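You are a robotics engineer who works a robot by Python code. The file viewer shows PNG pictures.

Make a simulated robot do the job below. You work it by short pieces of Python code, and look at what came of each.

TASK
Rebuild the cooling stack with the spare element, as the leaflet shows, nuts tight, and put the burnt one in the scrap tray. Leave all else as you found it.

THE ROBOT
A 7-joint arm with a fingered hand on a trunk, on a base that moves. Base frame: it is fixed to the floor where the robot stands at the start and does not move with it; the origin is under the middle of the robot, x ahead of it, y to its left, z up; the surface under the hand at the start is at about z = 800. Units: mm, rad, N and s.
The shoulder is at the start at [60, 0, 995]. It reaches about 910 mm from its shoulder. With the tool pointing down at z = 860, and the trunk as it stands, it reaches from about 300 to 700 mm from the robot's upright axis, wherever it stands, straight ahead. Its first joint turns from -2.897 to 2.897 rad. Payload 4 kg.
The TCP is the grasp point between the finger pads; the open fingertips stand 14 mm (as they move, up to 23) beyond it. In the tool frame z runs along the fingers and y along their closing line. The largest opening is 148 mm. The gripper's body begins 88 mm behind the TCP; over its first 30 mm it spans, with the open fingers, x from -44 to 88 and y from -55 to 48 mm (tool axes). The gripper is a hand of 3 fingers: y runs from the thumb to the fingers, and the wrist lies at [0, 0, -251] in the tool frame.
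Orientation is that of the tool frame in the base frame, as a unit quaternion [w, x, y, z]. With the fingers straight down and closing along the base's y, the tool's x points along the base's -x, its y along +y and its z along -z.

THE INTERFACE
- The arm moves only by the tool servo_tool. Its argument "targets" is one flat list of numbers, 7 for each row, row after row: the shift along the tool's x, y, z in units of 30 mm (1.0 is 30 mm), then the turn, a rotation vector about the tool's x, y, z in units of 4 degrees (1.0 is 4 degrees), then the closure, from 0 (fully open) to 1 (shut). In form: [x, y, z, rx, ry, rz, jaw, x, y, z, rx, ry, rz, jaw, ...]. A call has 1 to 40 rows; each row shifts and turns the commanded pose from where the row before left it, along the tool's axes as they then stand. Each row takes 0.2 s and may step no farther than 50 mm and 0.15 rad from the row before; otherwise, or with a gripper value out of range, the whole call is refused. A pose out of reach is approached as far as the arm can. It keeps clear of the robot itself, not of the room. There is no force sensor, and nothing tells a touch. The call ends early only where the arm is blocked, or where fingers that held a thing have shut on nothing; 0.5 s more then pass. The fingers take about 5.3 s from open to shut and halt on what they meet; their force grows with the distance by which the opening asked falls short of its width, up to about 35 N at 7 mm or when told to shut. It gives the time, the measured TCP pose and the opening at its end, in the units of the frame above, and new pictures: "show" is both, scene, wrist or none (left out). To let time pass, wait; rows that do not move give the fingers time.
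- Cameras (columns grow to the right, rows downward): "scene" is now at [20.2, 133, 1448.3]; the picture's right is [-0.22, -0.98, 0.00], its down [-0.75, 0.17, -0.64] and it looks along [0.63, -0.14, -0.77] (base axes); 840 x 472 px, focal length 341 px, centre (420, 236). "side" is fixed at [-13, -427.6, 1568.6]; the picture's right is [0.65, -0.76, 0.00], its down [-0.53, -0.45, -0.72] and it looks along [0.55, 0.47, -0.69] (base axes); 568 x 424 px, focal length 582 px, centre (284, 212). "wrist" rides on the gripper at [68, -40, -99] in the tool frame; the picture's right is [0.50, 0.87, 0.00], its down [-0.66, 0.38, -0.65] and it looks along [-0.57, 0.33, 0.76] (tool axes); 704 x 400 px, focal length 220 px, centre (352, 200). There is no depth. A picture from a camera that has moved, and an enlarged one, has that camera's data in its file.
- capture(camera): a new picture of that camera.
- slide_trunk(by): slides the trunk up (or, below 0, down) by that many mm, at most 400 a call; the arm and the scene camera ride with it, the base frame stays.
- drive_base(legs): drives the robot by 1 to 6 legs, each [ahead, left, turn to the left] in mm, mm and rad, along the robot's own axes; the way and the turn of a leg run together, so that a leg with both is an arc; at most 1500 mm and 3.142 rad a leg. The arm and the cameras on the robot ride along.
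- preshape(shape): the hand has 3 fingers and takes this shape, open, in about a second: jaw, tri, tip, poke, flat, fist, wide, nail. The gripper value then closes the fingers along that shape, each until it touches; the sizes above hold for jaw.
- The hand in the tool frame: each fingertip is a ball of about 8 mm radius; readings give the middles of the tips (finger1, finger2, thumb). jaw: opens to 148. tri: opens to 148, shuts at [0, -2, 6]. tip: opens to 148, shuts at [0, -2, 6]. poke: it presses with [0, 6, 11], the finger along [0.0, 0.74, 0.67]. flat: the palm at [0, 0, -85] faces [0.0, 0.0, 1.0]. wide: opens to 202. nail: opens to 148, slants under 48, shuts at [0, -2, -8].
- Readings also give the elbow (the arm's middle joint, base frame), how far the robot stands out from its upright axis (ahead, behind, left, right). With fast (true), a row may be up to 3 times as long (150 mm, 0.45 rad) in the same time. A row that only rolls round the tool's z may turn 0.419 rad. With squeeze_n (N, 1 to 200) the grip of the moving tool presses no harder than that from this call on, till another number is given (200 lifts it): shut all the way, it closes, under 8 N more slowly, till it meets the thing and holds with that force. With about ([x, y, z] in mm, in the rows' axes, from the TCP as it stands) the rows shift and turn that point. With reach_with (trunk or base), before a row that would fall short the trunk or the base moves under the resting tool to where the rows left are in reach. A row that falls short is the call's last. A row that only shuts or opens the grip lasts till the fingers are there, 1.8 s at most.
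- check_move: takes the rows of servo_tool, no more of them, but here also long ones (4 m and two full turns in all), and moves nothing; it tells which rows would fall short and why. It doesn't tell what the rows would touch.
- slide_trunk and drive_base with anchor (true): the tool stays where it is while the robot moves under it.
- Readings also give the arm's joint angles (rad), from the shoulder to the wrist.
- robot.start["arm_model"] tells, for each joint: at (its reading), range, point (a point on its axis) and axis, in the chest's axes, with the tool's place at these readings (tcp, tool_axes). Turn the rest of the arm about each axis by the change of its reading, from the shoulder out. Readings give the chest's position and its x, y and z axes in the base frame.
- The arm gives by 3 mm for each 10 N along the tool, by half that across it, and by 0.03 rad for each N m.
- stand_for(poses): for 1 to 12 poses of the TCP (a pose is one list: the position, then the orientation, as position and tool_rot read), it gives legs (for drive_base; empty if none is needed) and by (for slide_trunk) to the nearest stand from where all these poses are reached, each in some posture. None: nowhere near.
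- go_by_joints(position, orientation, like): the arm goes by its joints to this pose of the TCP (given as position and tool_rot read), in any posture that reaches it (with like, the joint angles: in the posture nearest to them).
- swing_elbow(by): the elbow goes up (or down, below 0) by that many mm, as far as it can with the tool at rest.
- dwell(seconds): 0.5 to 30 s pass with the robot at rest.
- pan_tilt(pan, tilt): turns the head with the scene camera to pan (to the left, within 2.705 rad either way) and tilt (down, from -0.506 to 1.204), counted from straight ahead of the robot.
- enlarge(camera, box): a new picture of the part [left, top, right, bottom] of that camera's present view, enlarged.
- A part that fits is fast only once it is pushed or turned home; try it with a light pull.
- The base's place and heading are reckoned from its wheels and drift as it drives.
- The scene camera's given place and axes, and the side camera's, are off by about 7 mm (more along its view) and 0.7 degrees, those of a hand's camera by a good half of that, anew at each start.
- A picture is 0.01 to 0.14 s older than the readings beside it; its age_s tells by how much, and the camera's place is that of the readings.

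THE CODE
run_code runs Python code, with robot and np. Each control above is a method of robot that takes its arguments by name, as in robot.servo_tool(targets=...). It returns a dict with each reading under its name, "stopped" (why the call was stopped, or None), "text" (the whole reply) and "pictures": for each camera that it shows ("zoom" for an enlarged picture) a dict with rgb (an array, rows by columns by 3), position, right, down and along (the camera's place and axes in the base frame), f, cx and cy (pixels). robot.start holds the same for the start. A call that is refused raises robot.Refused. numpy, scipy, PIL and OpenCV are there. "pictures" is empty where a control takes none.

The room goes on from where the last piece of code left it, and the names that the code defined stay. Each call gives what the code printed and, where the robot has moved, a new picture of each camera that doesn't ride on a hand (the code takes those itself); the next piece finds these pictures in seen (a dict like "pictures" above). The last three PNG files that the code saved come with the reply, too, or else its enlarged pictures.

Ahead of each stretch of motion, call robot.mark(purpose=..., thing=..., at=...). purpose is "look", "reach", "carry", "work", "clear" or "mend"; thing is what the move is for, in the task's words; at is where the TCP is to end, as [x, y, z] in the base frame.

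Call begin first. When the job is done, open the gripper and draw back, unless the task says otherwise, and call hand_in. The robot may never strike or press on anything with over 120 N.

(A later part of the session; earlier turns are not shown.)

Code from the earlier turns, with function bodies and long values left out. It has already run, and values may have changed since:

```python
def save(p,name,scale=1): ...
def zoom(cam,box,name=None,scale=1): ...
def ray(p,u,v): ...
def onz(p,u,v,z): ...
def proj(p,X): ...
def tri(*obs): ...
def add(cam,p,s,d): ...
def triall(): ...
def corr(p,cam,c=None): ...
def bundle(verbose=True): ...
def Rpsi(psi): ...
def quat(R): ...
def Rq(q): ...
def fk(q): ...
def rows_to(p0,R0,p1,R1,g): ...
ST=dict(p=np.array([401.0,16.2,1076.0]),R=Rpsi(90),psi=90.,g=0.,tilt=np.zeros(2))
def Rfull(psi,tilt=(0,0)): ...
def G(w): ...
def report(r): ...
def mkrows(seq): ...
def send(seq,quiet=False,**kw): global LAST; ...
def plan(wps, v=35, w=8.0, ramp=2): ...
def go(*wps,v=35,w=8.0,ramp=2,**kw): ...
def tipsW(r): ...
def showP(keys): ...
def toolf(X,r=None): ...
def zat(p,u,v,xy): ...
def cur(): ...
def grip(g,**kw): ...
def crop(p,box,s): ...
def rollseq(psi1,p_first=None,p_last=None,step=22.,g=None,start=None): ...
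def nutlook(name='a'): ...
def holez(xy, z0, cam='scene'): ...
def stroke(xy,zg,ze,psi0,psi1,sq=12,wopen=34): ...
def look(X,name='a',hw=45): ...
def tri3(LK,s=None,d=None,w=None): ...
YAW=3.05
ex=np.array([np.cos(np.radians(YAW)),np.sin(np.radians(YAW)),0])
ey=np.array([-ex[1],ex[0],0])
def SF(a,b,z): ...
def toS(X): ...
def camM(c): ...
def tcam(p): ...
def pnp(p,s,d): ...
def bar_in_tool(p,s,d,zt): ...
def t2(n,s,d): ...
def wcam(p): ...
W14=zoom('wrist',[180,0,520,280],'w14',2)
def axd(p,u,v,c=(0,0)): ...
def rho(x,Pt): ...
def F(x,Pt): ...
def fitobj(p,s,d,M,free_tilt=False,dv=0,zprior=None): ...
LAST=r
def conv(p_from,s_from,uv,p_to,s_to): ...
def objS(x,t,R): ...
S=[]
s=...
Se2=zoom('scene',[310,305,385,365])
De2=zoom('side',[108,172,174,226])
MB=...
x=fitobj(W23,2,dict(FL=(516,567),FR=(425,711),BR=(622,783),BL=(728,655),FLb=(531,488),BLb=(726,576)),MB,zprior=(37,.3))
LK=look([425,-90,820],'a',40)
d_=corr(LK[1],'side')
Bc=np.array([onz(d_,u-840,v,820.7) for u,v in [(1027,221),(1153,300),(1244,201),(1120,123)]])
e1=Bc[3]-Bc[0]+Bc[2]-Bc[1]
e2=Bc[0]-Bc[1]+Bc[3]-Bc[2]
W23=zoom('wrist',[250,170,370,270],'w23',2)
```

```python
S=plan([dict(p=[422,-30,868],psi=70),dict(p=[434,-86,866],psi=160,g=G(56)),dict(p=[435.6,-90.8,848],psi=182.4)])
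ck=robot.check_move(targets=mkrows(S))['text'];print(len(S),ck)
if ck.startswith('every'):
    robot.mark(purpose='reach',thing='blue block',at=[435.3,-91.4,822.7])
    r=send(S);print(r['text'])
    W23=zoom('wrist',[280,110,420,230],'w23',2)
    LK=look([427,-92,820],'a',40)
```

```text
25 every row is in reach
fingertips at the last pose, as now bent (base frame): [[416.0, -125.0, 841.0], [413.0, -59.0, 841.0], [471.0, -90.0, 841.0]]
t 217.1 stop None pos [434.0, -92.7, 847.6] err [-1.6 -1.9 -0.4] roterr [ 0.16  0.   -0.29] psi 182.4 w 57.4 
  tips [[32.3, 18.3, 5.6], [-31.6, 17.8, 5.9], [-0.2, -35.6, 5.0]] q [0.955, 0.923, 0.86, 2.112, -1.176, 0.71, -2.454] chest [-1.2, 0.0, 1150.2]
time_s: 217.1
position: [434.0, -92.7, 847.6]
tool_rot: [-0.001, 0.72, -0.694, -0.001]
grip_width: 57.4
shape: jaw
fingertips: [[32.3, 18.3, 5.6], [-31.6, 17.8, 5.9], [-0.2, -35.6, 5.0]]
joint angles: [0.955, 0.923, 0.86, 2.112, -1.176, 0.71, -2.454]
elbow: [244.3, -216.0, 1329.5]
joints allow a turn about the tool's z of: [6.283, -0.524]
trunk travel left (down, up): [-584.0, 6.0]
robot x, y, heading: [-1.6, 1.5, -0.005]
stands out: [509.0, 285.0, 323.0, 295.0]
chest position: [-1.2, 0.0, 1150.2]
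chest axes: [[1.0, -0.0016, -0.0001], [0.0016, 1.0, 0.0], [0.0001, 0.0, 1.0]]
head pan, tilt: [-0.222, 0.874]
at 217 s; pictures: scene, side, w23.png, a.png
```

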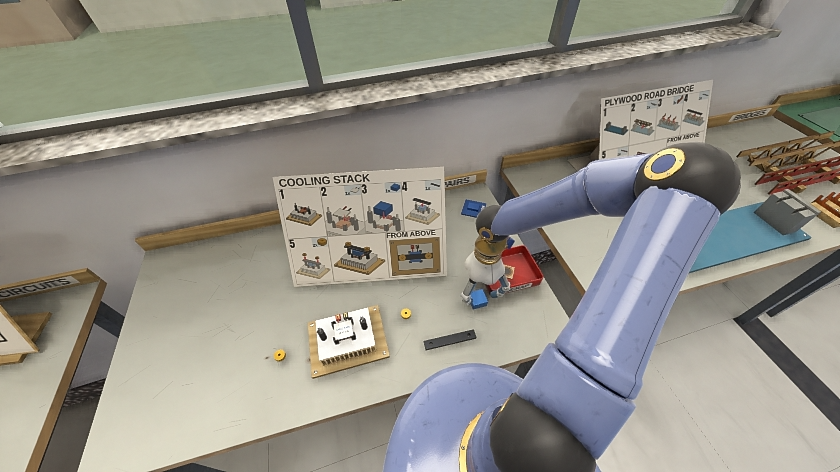

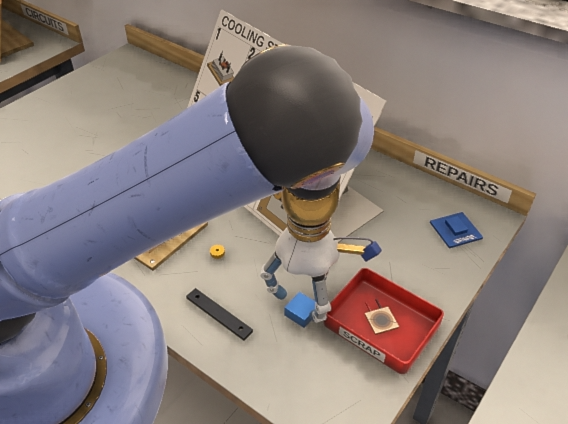

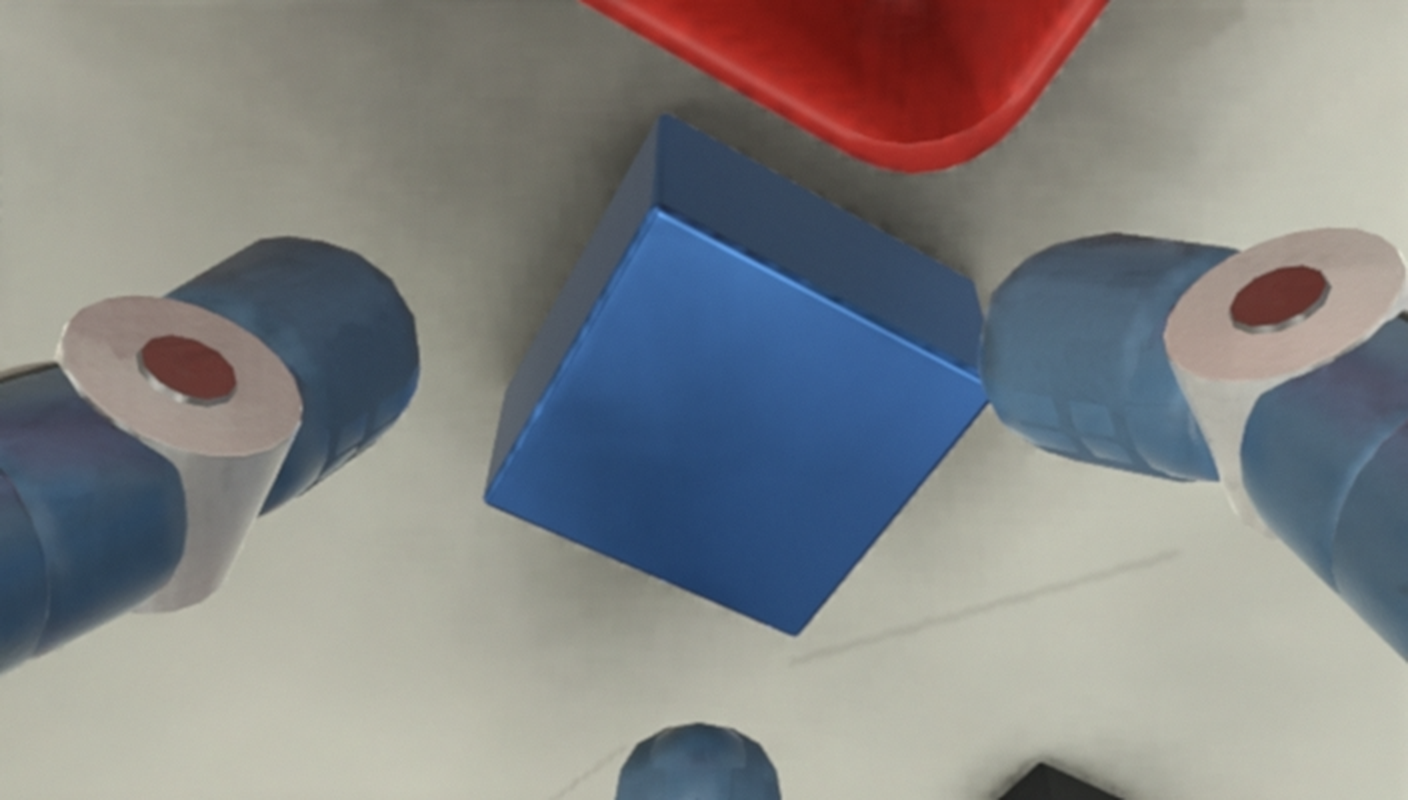

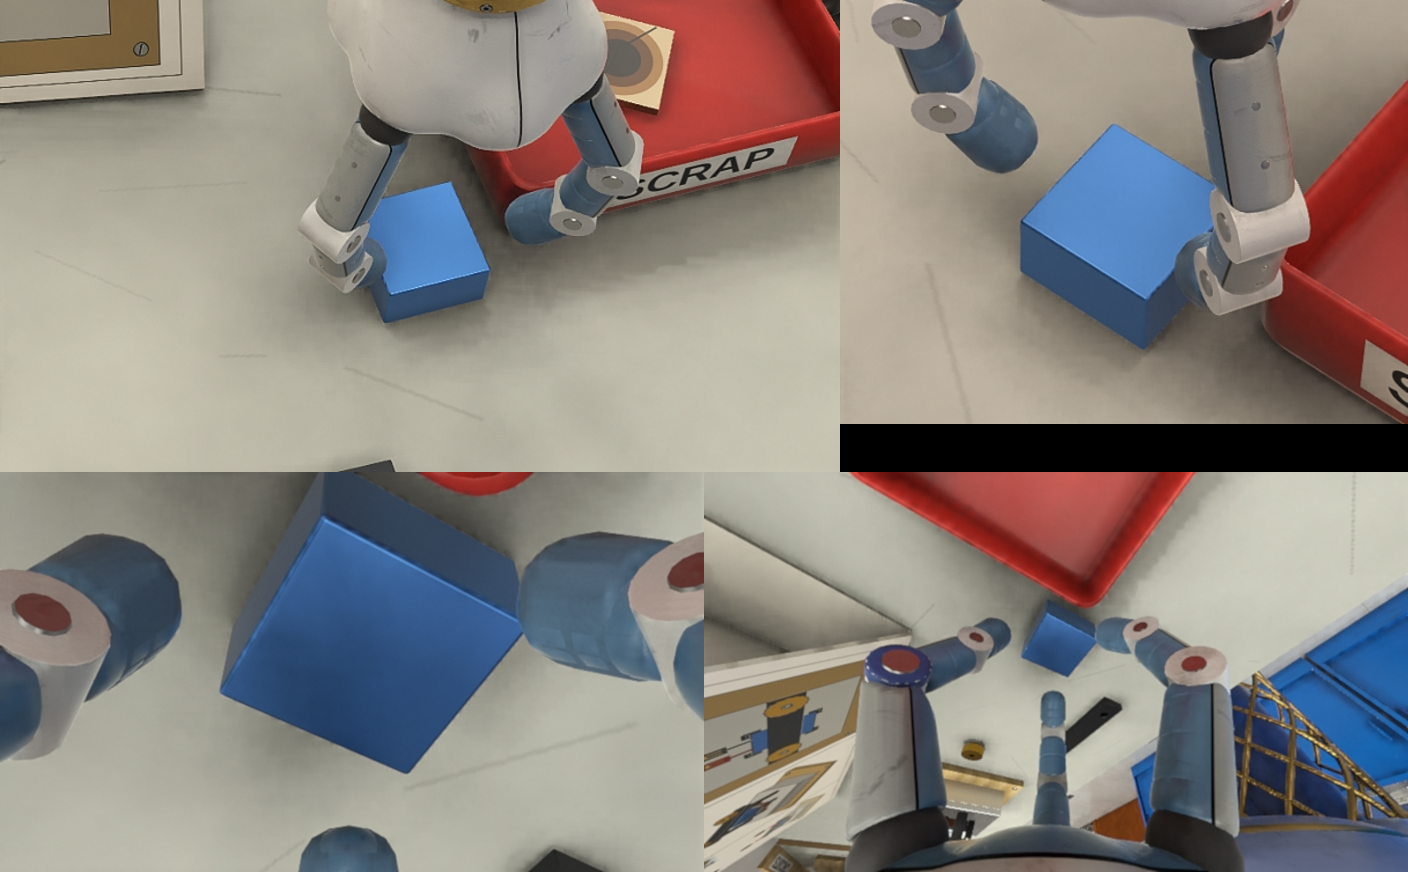

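```python
MB=dict(FL=(19.6,-19.6,0),FR=(-19.8,-19.8,0),BR=(-19.8,19.8,0),BL=(19.8,19.8,0),FLb=(19.8,-19.8,21.2),BLb=(19.8,19.8,21.2))
dd=dict(FL=(657,210),FR=(484,499),BR=(796,637),FLb=(664,113),BLb=(974,281))
fitobj(W23,2,dd,MB)
x=fitobj(W23,2,dd,MB,zprior=(26.3,.3))
p1=ST['p']+ST['R']@np.array([x[0],x[1]-8,x[2]-2.0])
go(dict(p=[p1[0],p1[1],840],psi=ST['psi']-np.degrees(x[5])),dict(p=p1),v=8,ramp=1)
grip(G(22),squeeze_n=12)
W23=zoom('wrist',[280,110,420,240],'w23',2)
LK=look([427,-92,820],'a',40)
```

```text
pos [-2.28  5.16 26.83] rot [ 0.    0.01 -0.39] res 1.5
pos [-2.09  5.06 26.44] rot [ 0.    0.01 -0.38] res 1.6
t 218.3 stop None pos [436.9, -88.7, 821.9] err [-1.6 -0.1 -1.7] roterr [ 0.24 -0.08 -0.18] psi 182.8 w 57.4 
  tips [[32.3, 18.3, 5.6], [-31.6, 17.8, 5.9], [-0.2, -35.6, 5.0]] q [0.906, 0.976, 0.803, 2.087, -1.237, 0.679, -2.414] chest [-1.2, 0.0, 1150.2]
t 219.5 stop None pos [436.9, -88.8, 821.9] err [-1.6 -0.2 -1.7] roterr [ 0.24 -0.08 -0.18] psi 182.8 w 40.2 
  tips [[25.3, 10.4, 5.1], [-24.9, 11.4, 5.0], [0.4, -20.9, 2.9]] q [0.906, 0.976, 0.803, 2.087, -1.239, 0.677, -2.412] chest [-1.2, 0.0, 1150.1]
at 220 s; pictures: scene, side, w23.png, a.png
```

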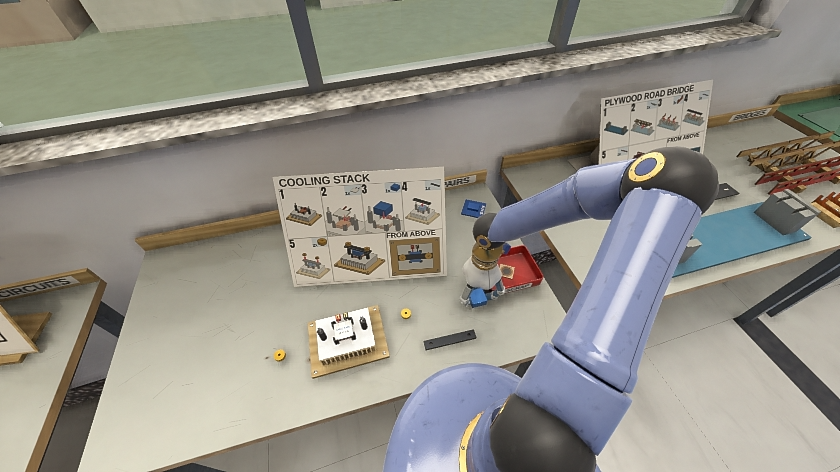

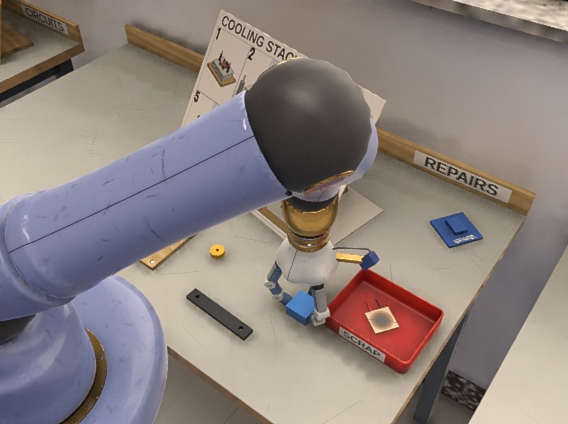

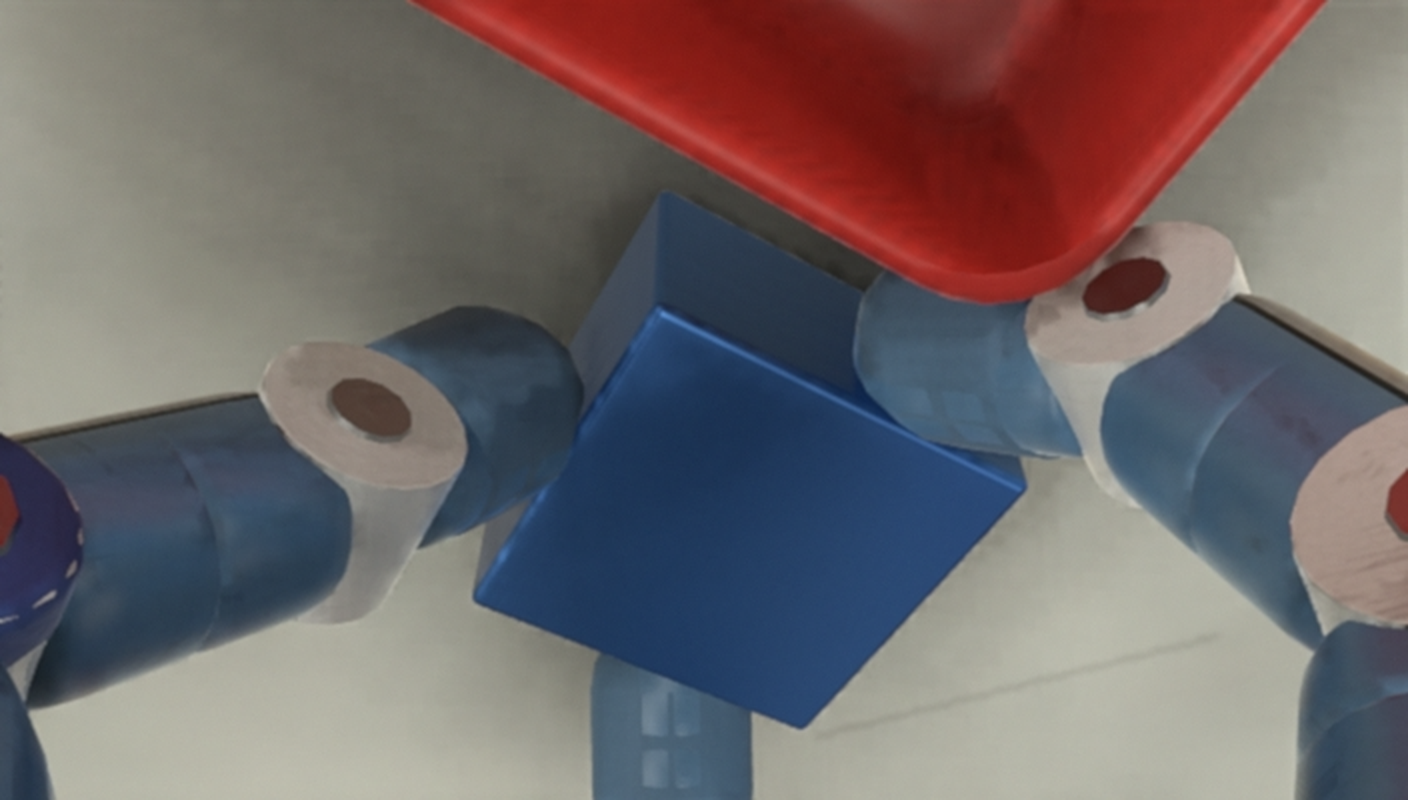

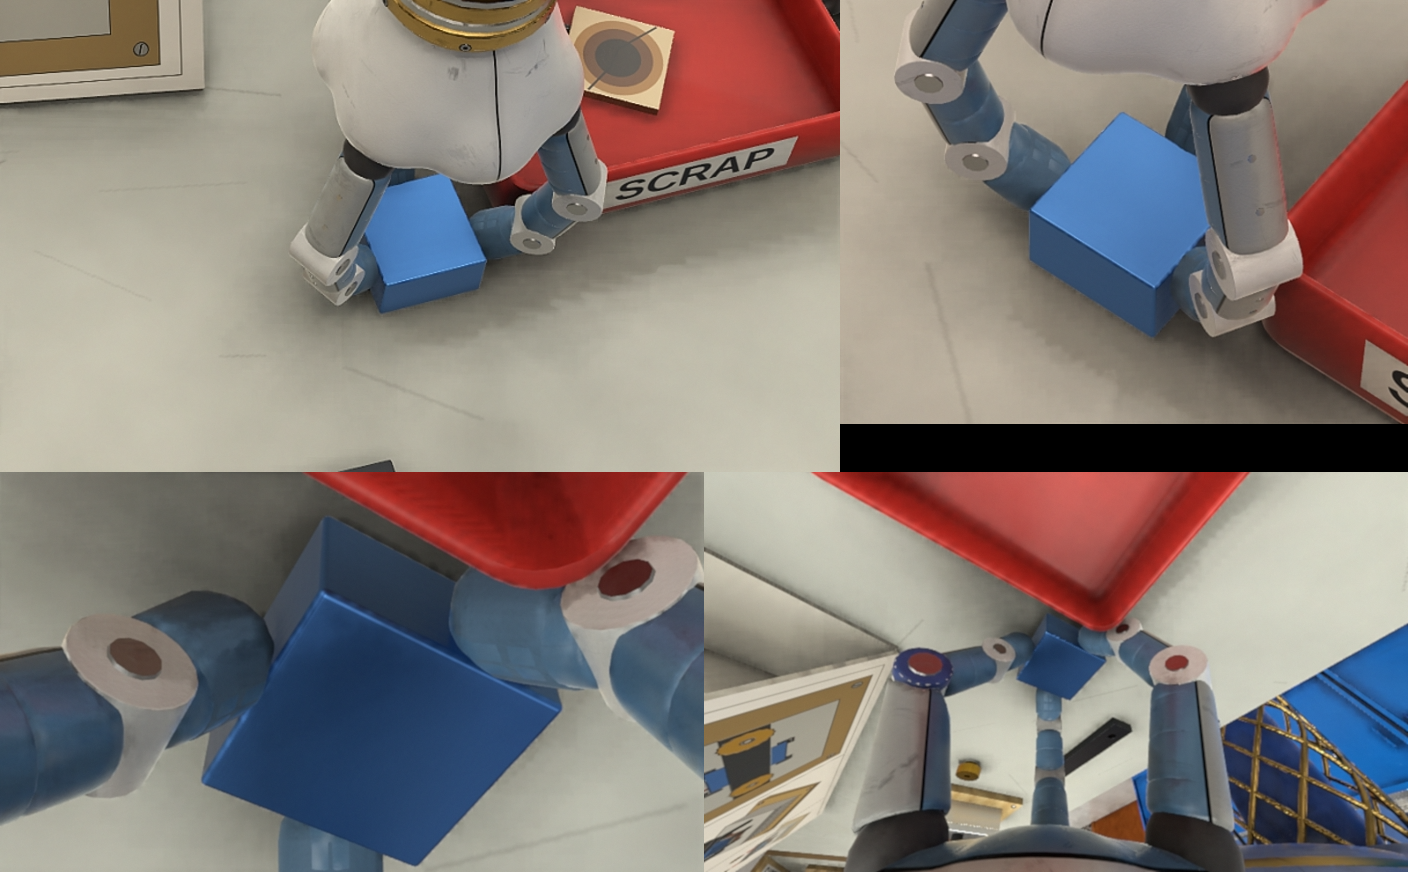

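```python
x=fitobj(W23,2,dict(FL=(659,310),FR=(472,601),BR=(804,730),BL=(1027,489),FLb=(665,190)),MB,True)
XB=x
tb=SF(x[1]+.3,x[0]+.6,0);psb=180+YAW+np.degrees(x[5])+.1
robot.mark(purpose='carry',thing='blue block',at=(tb+[0,0,881]).tolist())
go(dict(p=ST['p']+[-2,5,22],v=8),dict(p=[425,-30,900]),dict(p=[408,150,950]),dict(p=tb+[0,-10,948],psi=psb),dict(p=tb+[0,0,928],v=15),dict(p=tb+[0,0,894],v=12),v=32,ramp=2)
W21=zoom('wrist',[180,0,520,280],'w21',2.4)
W23=zoom('wrist',[280,110,420,240],'w23',2)
LK=look(SF(0,0,872),'a',32)
```

```text
pos [-0.09  4.61  0.27] rot [ 0.63  0.82 -0.08] res 0.5
t 224.0 stop None pos [401.4, 253.6, 893.6] err [ 0.2  0.  -0.4] roterr [ 0.16  0.   -0.4 ] psi 183.1 w 40.1 
  tips [[24.5, 12.5, 5.0], [-25.4, 12.7, 5.0], [-0.2, -20.8, 3.9]] q [0.089, 0.883, 0.941, 1.976, -0.997, 0.836, -1.758] chest [-1.1, 0.3, 1150.0]
at 224 s; pictures: scene, side, w21.png, w23.png, a.png
```

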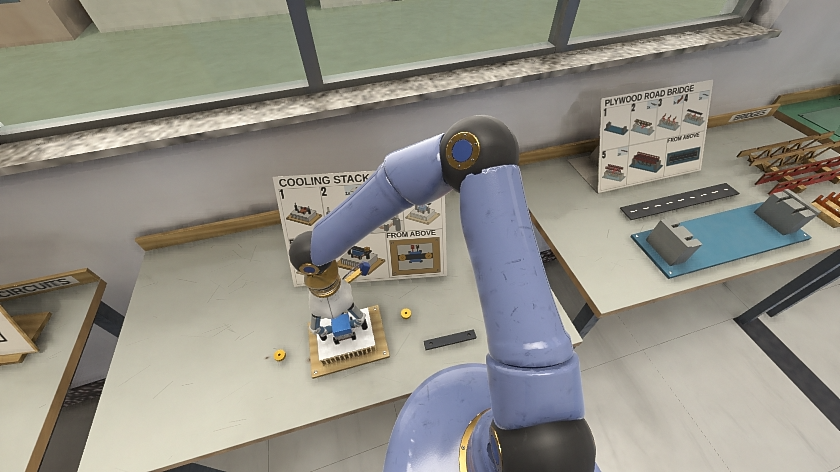

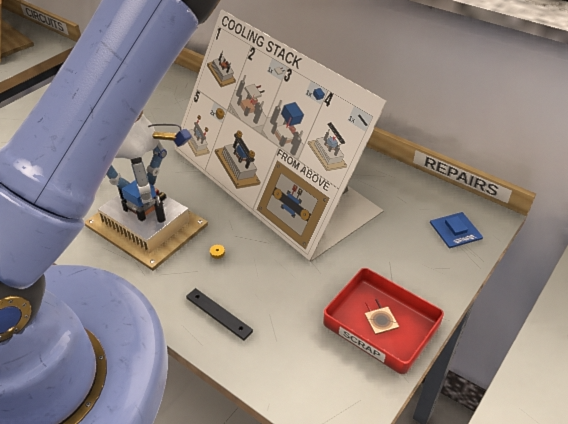

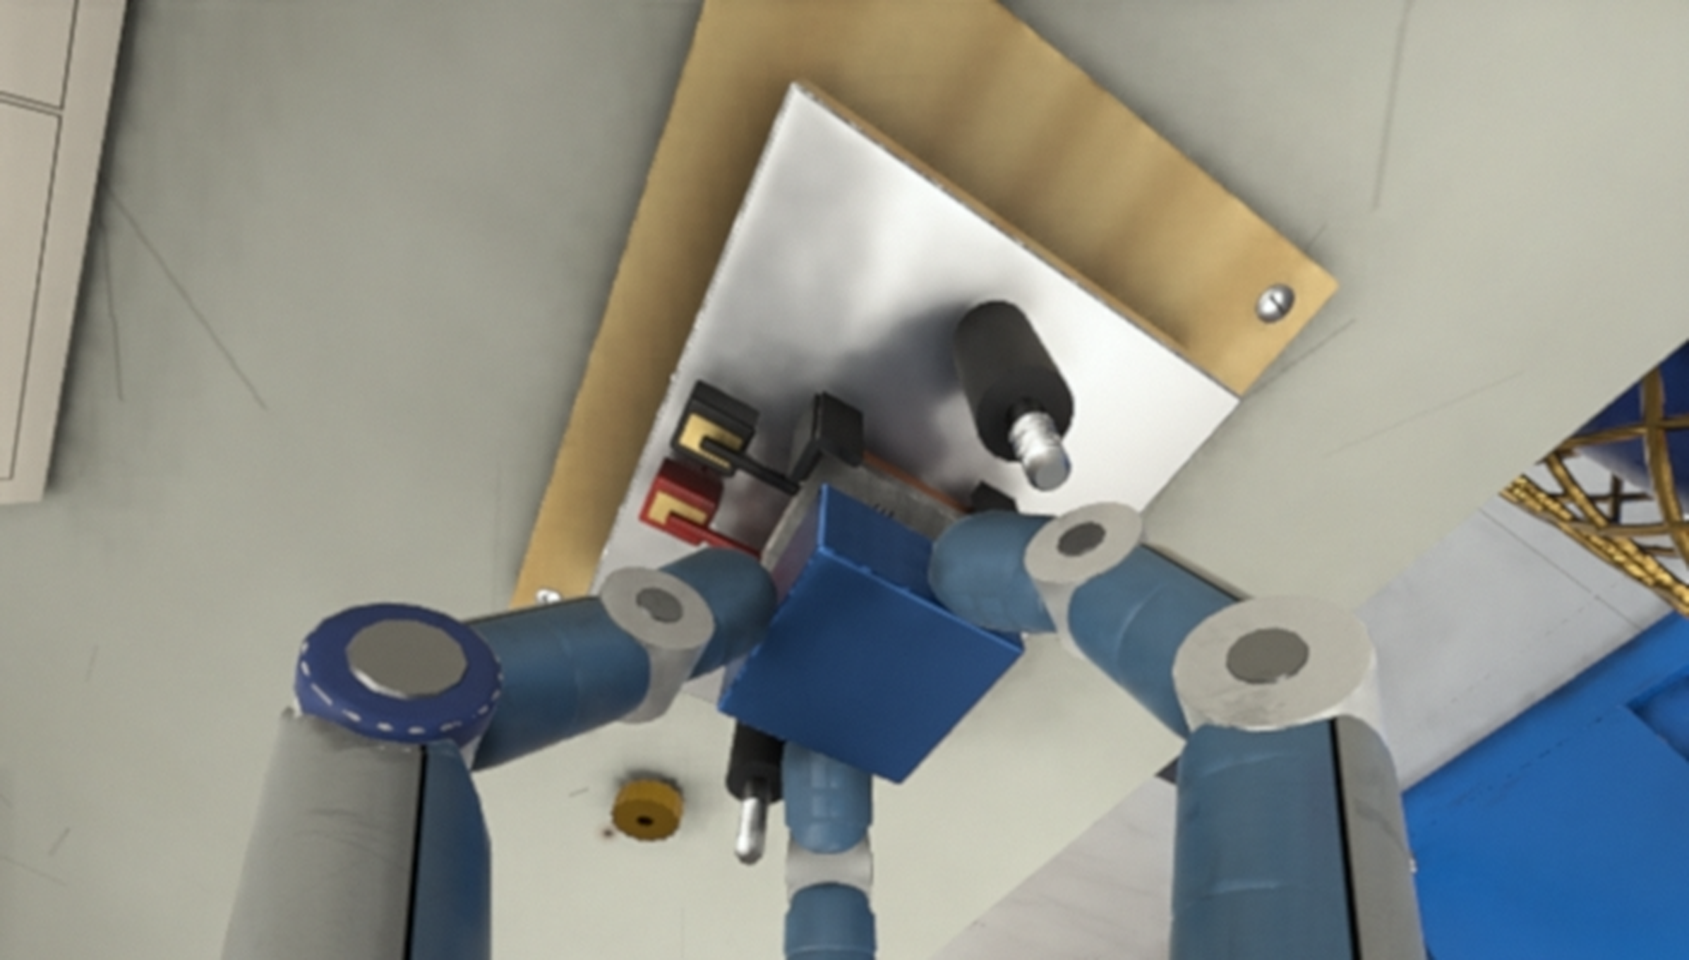

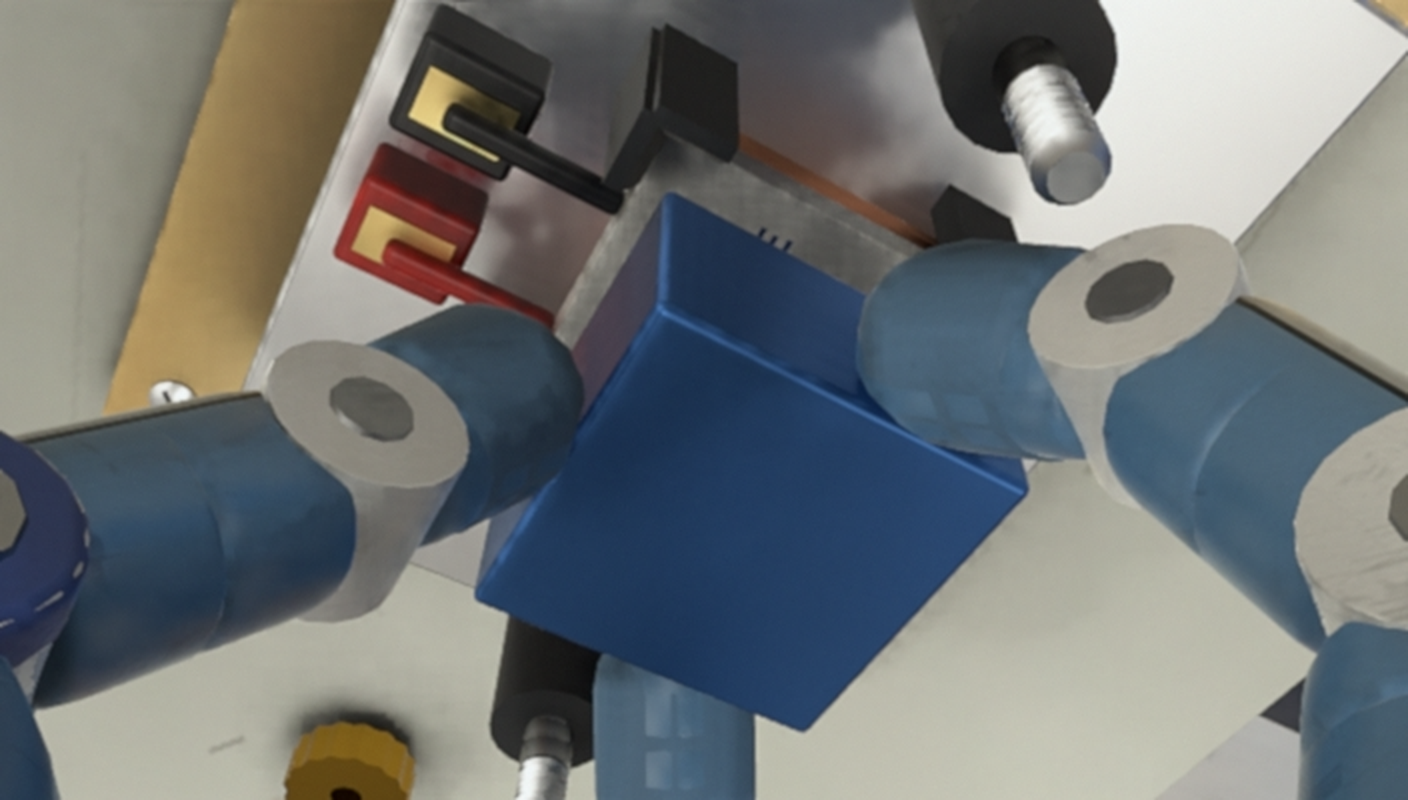

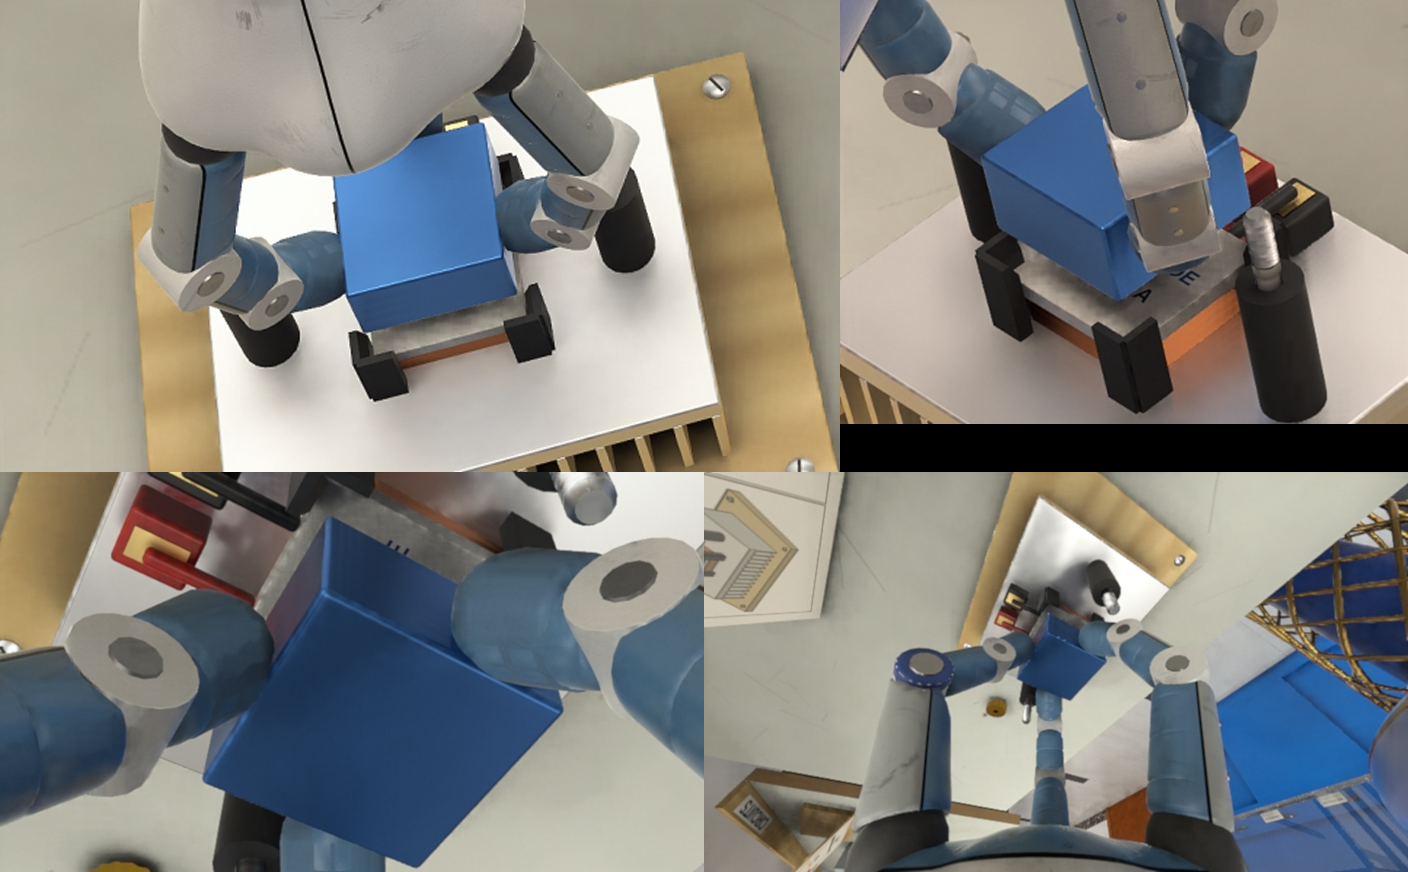

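```python
c,t,R=pnp(W21,2.4,dict(studR=conv(W23,2,(1074,177),W21,2.4),studL=(748,858),hsBR=(794,83),hsFR=(1241,399),scFR=(1275,302),bFR=(1339,285)))
x=fitobj(W23,2,dict(FL=(662,309),FR=(474,599),BR=(806,732),BL=(1029,491),FLb=(670,191)),MB,True);objS(x,t,R)
c23=dict(c);c23.update({k:W23[k] for k in ('f','cx','cy')});d_=corr(LK[1],'side')
E=[tri((c23,w[0]/2,w[1]/2),(d_,d[0]-840,d[1])) for w,d in [((662,309),(1238,136)),((806,732),(982,158)),((1029,491),(1105,233))]]
for X,e in E: print(toS(X).round(1),round(e[0],2))
cen=toS((E[0][0]+E[1][0])/2);print(cen)
assert np.hypot(cen[0],cen[1])<2
p1=ST['p']-ex*cen[0]*.8-ey*cen[1]*.8+[0,0,878.6-cen[2]]
go(dict(p=[p1[0],p1[1],ST['p'][2]-4]),dict(p=p1),v=3,ramp=1)
LK=look(SF(0,0,872),'a',32)
```

```text
pnp res 1.8 TCP(S) [  4.7   0.1 893.2] cmd(S) [  4.9   0.5 894. ] roterr [ 0.35  0.06 -0.42]
pos [-0.1   4.85  0.4 ] rot [-0.13  0.77 -0.02] res 0.8
obj in S [ -0.19   0.25 892.77] rot [  0.25   0.67 179.63]
[ 19.6 -20.2 893.4] 0.44
[-19.6  19.4 893.2] 0.22
[-19.7 -19.9 893. ] 0.48
[ -0.035  -0.415 893.287]
t 225.5 stop None pos [401.1, 252.0, 879.3] err [-0.1 -1.9 -0. ] roterr [ 0.16  0.   -0.4 ] psi 183.1 w 40.1 
  tips [[24.5, 12.5, 5.0], [-25.4, 12.7, 5.0], [0.2, -19.6, 3.4]] q [0.079, 0.915, 0.927, 1.974, -1.038, 0.826, -1.73] chest [-0.7, -0.8, 1149.7]
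at 225 s; pictures: scene, side, a.png
```

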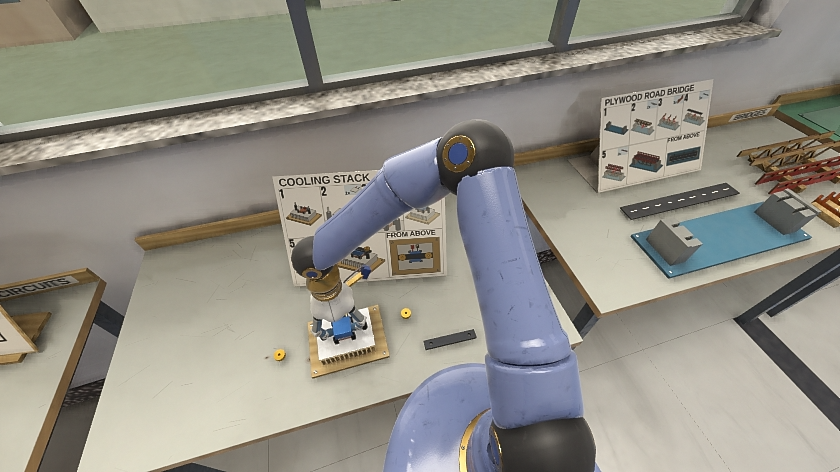

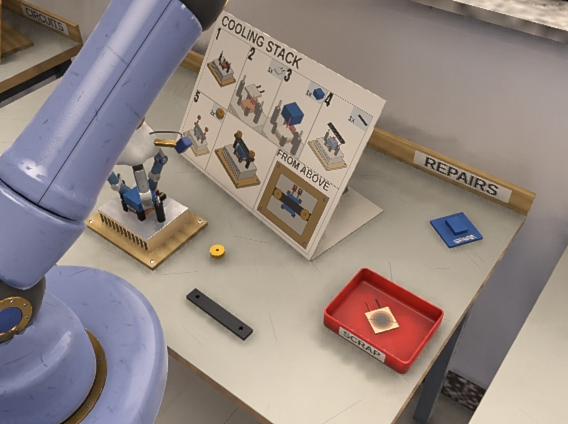

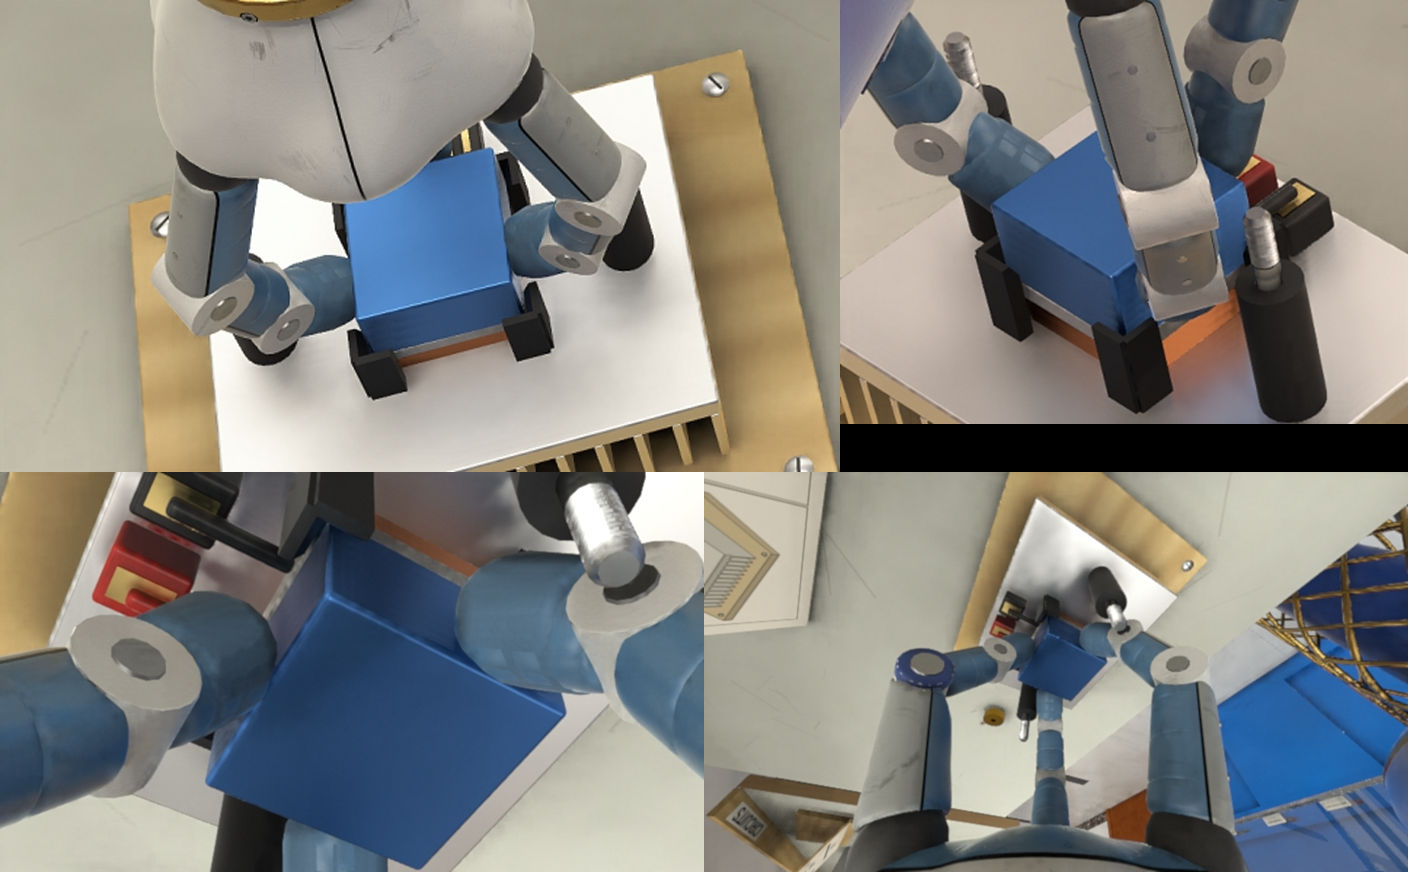

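```python
robot.mark(purpose='clear',thing='blue block',at=[385,170,930])
s=cur();s[6]=G(53);S=[]
for a in (.3,1.2,1.5,0):
    s=s.copy();s[:3]+=a*ex;S.append(s)
send(S)
assert LAST['fingertips'][0][0]-LAST['fingertips'][1][0]>57
go(dict(p=ST['p']+[0,0,15],v=8),dict(p=ST['p']+[0,0,48],v=20),dict(p=[380,160,930]),quiet=True)
robot.mark(purpose='reach',thing='clamp bar',at=[333,7,802])
robot.preshape(shape='nail');ST['g']=0
go(dict(p=[345,30,880],g=.55,psi=182),dict(p=[334,8,840],g=G(43)),dict(p=[334,8,820],v=12))
W24=zoom('wrist',[180,0,520,280],'w24',2.4)
LK=look([340,7,805],'a',45)
Se2=zoom('scene',[310,300,385,360]);De2=zoom('side',[108,172,174,226]);save(np.hstack([Se2['rgb'][:424,150:700],De2['rgb']]),'b.png',1.5)
```

```text
t 227.4 stop None pos [403.9, 253.4, 878.6] err [-0.3 -0.7 -0.7] roterr [ 0.16  0.   -0.4 ] psi 183.1 w 55.4 
  tips [[30.4, 16.8, 4.4], [-30.5, 16.6, 5.0], [-0.3, -34.9, 6.2]] q [0.079, 0.92, 0.925, 1.967, -1.037, 0.827, -1.737] chest [-0.7, -0.8, 1149.7]
t 235.8 stop None pos [331.9, 6.8, 819.5] err [-2.1 -1.2 -0.5] roterr [ 0.32  0.01 -0.38] psi 182.0 w 39.9 
  tips [[23.0, 13.3, -8.5], [-22.7, 14.3, -8.9], [-0.3, -28.7, -7.5]] q [0.632, 0.817, 0.682, 2.48, -1.627, 0.473, -1.66] chest [0.2, -0.2, 1148.0]
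at 236 s; pictures: scene, side, w24.png, a.png, b.png
```

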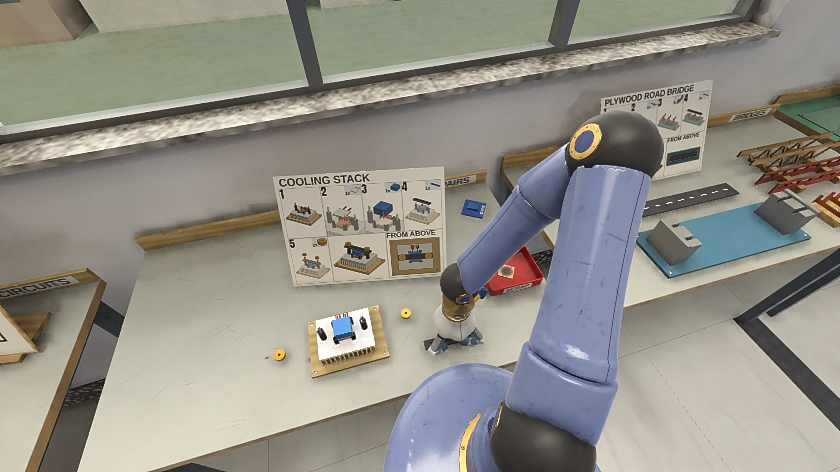

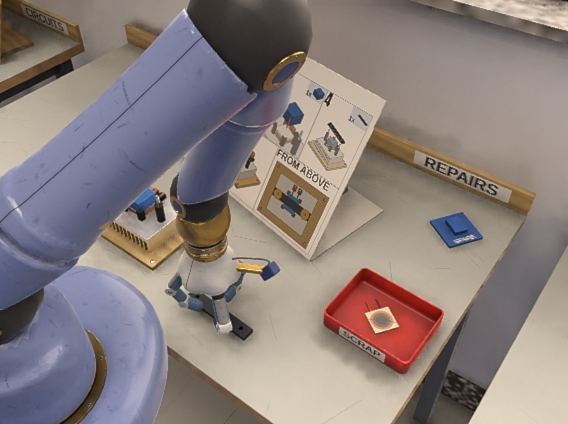

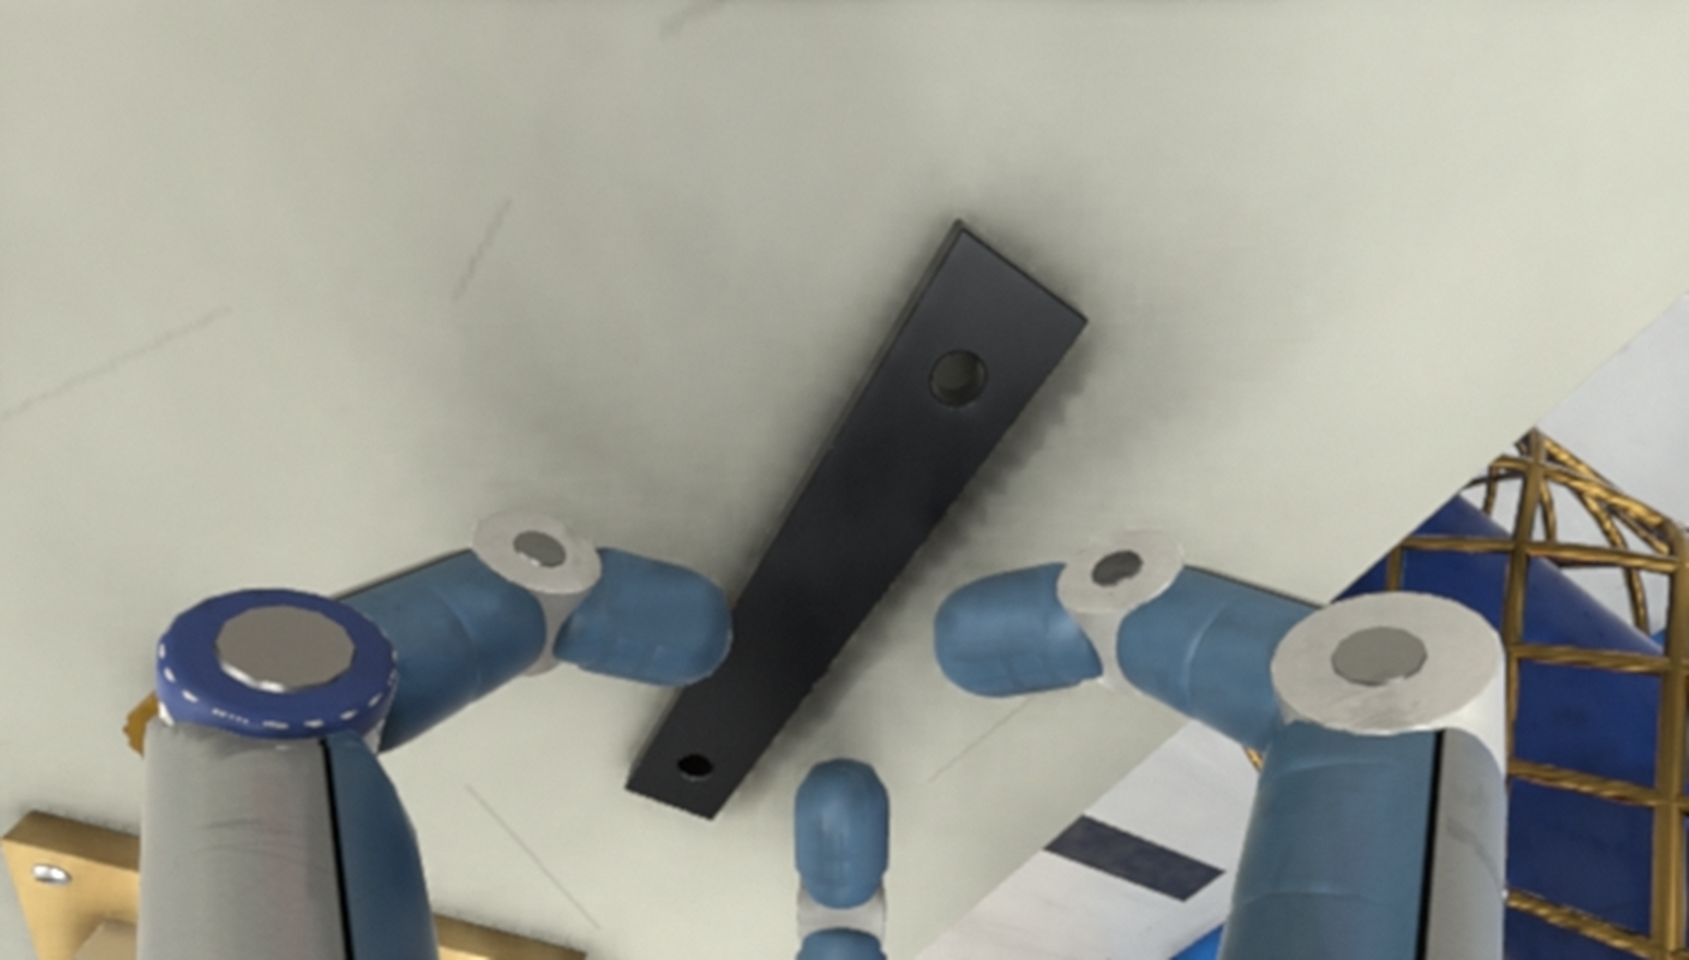

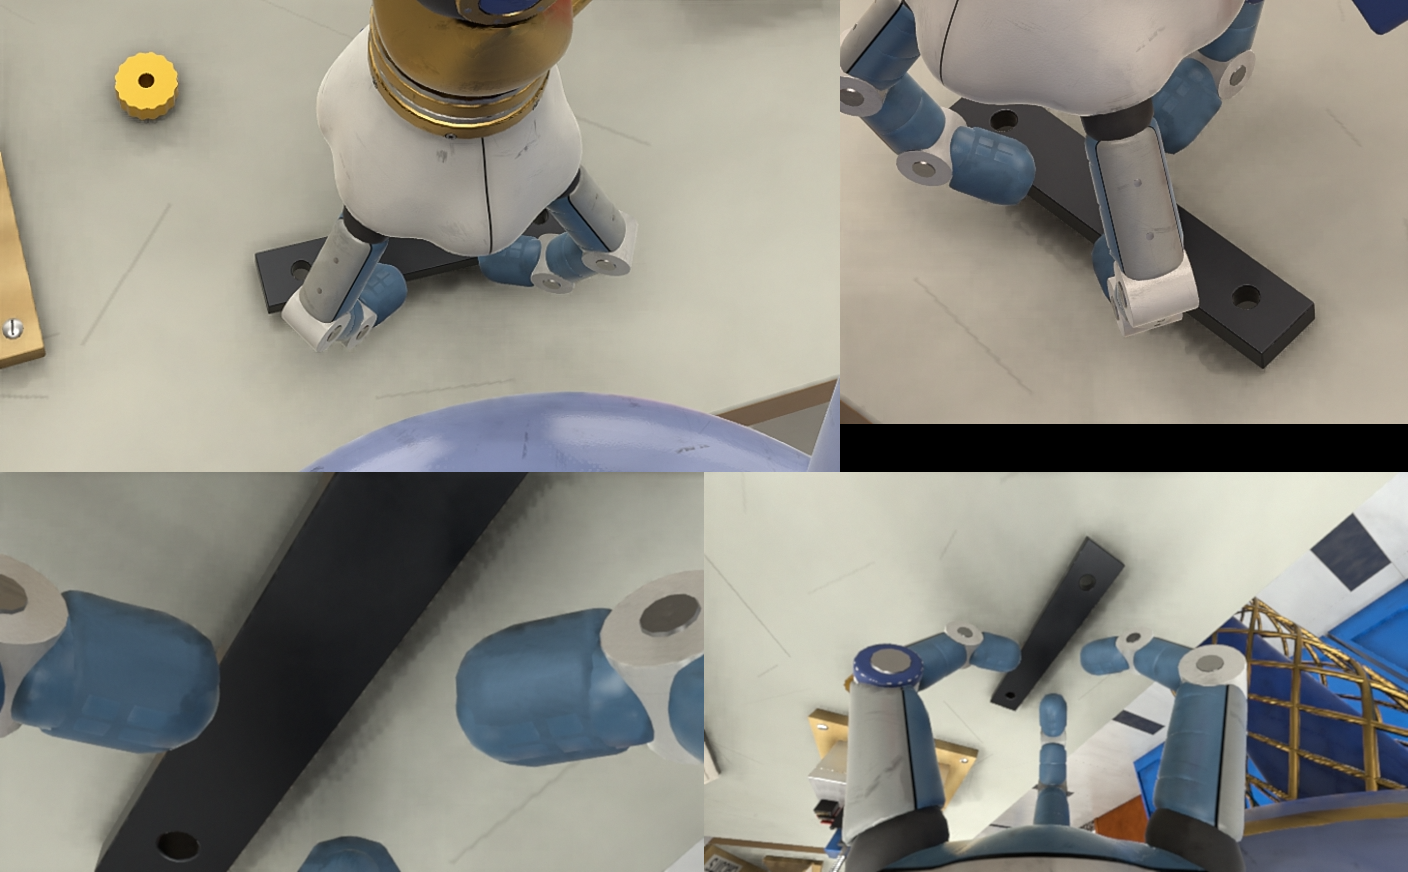

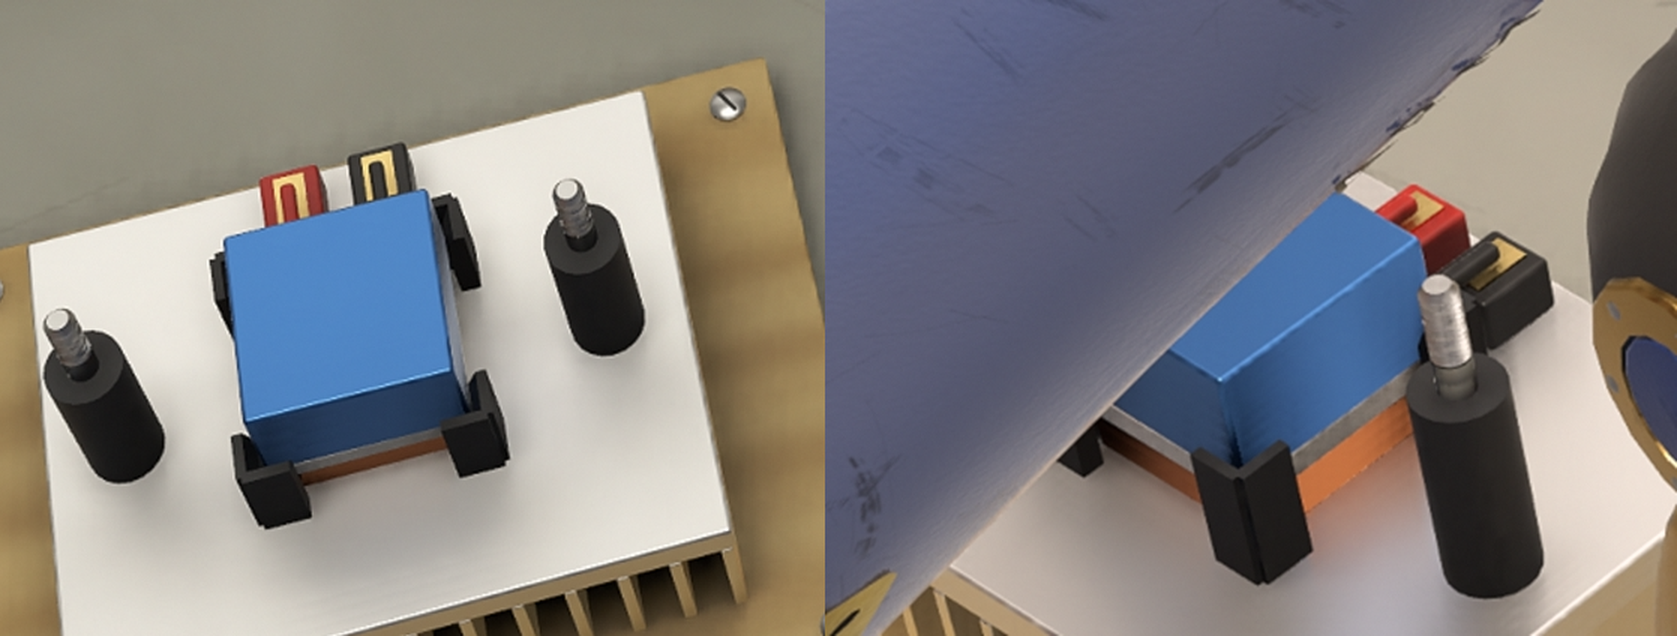

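```python
MBar=dict(FL=(64.2,-10.7,0),BL=(64.2,10.8,0),FR=(-64.2,-10.8,0),BR=(-64.2,10.8,0),hL=(48.15,0,0),hR=(-48.15,0,0))
x0=fitobj(W14,2,dict(FL=(813,195),BL=(915,270),FR=(524,656),BR=(596,683),hL=(807,317),hR=(582,637)),MBar)
x=fitobj(W24,2.4,dict(FL=(963,229),BL=(1088,320),FR=(625,787),BR=(712,820),hL=(958,378),hR=(694,766)),MBar)
p1=ST['p']+ST['R']@np.array([x[0],x[1]+7.3,x[2]-(x0[2]-19.9)]);print(p1)
assert 801<p1[2]<804.5
go(dict(p=[p1[0],p1[1],813],psi=ST['psi']-np.degrees(x[5])),dict(p=p1,v=4),v=7,ramp=1)
grip(1,squeeze_n=5)
robot.mark(purpose='carry',thing='clamp bar',at=SF(-10,0,881.5).tolist())
go(dict(p=p1+[0,0,14]),v=6,ramp=1)
W24=zoom('wrist',[180,0,520,280],'w24',2.4)
LK=look([340,7,815],'a',45)
```

```text
pos [-0.15 -7.32 13.91] rot [-0.   -0.    1.56] res 0.9
pos [-0.49 -8.55 13.64] rot [-0.   0.   1.1] res 0.9
[335.232   8.533 800.371]
Traceback (most recent call last):
  File "code72", line 5, in <module>
    assert 801<p1[2]<804.5
           ^^^^^^^^^^^^^^^
AssertionError
at 236 s; pictures: none, as the robot has not moved
```

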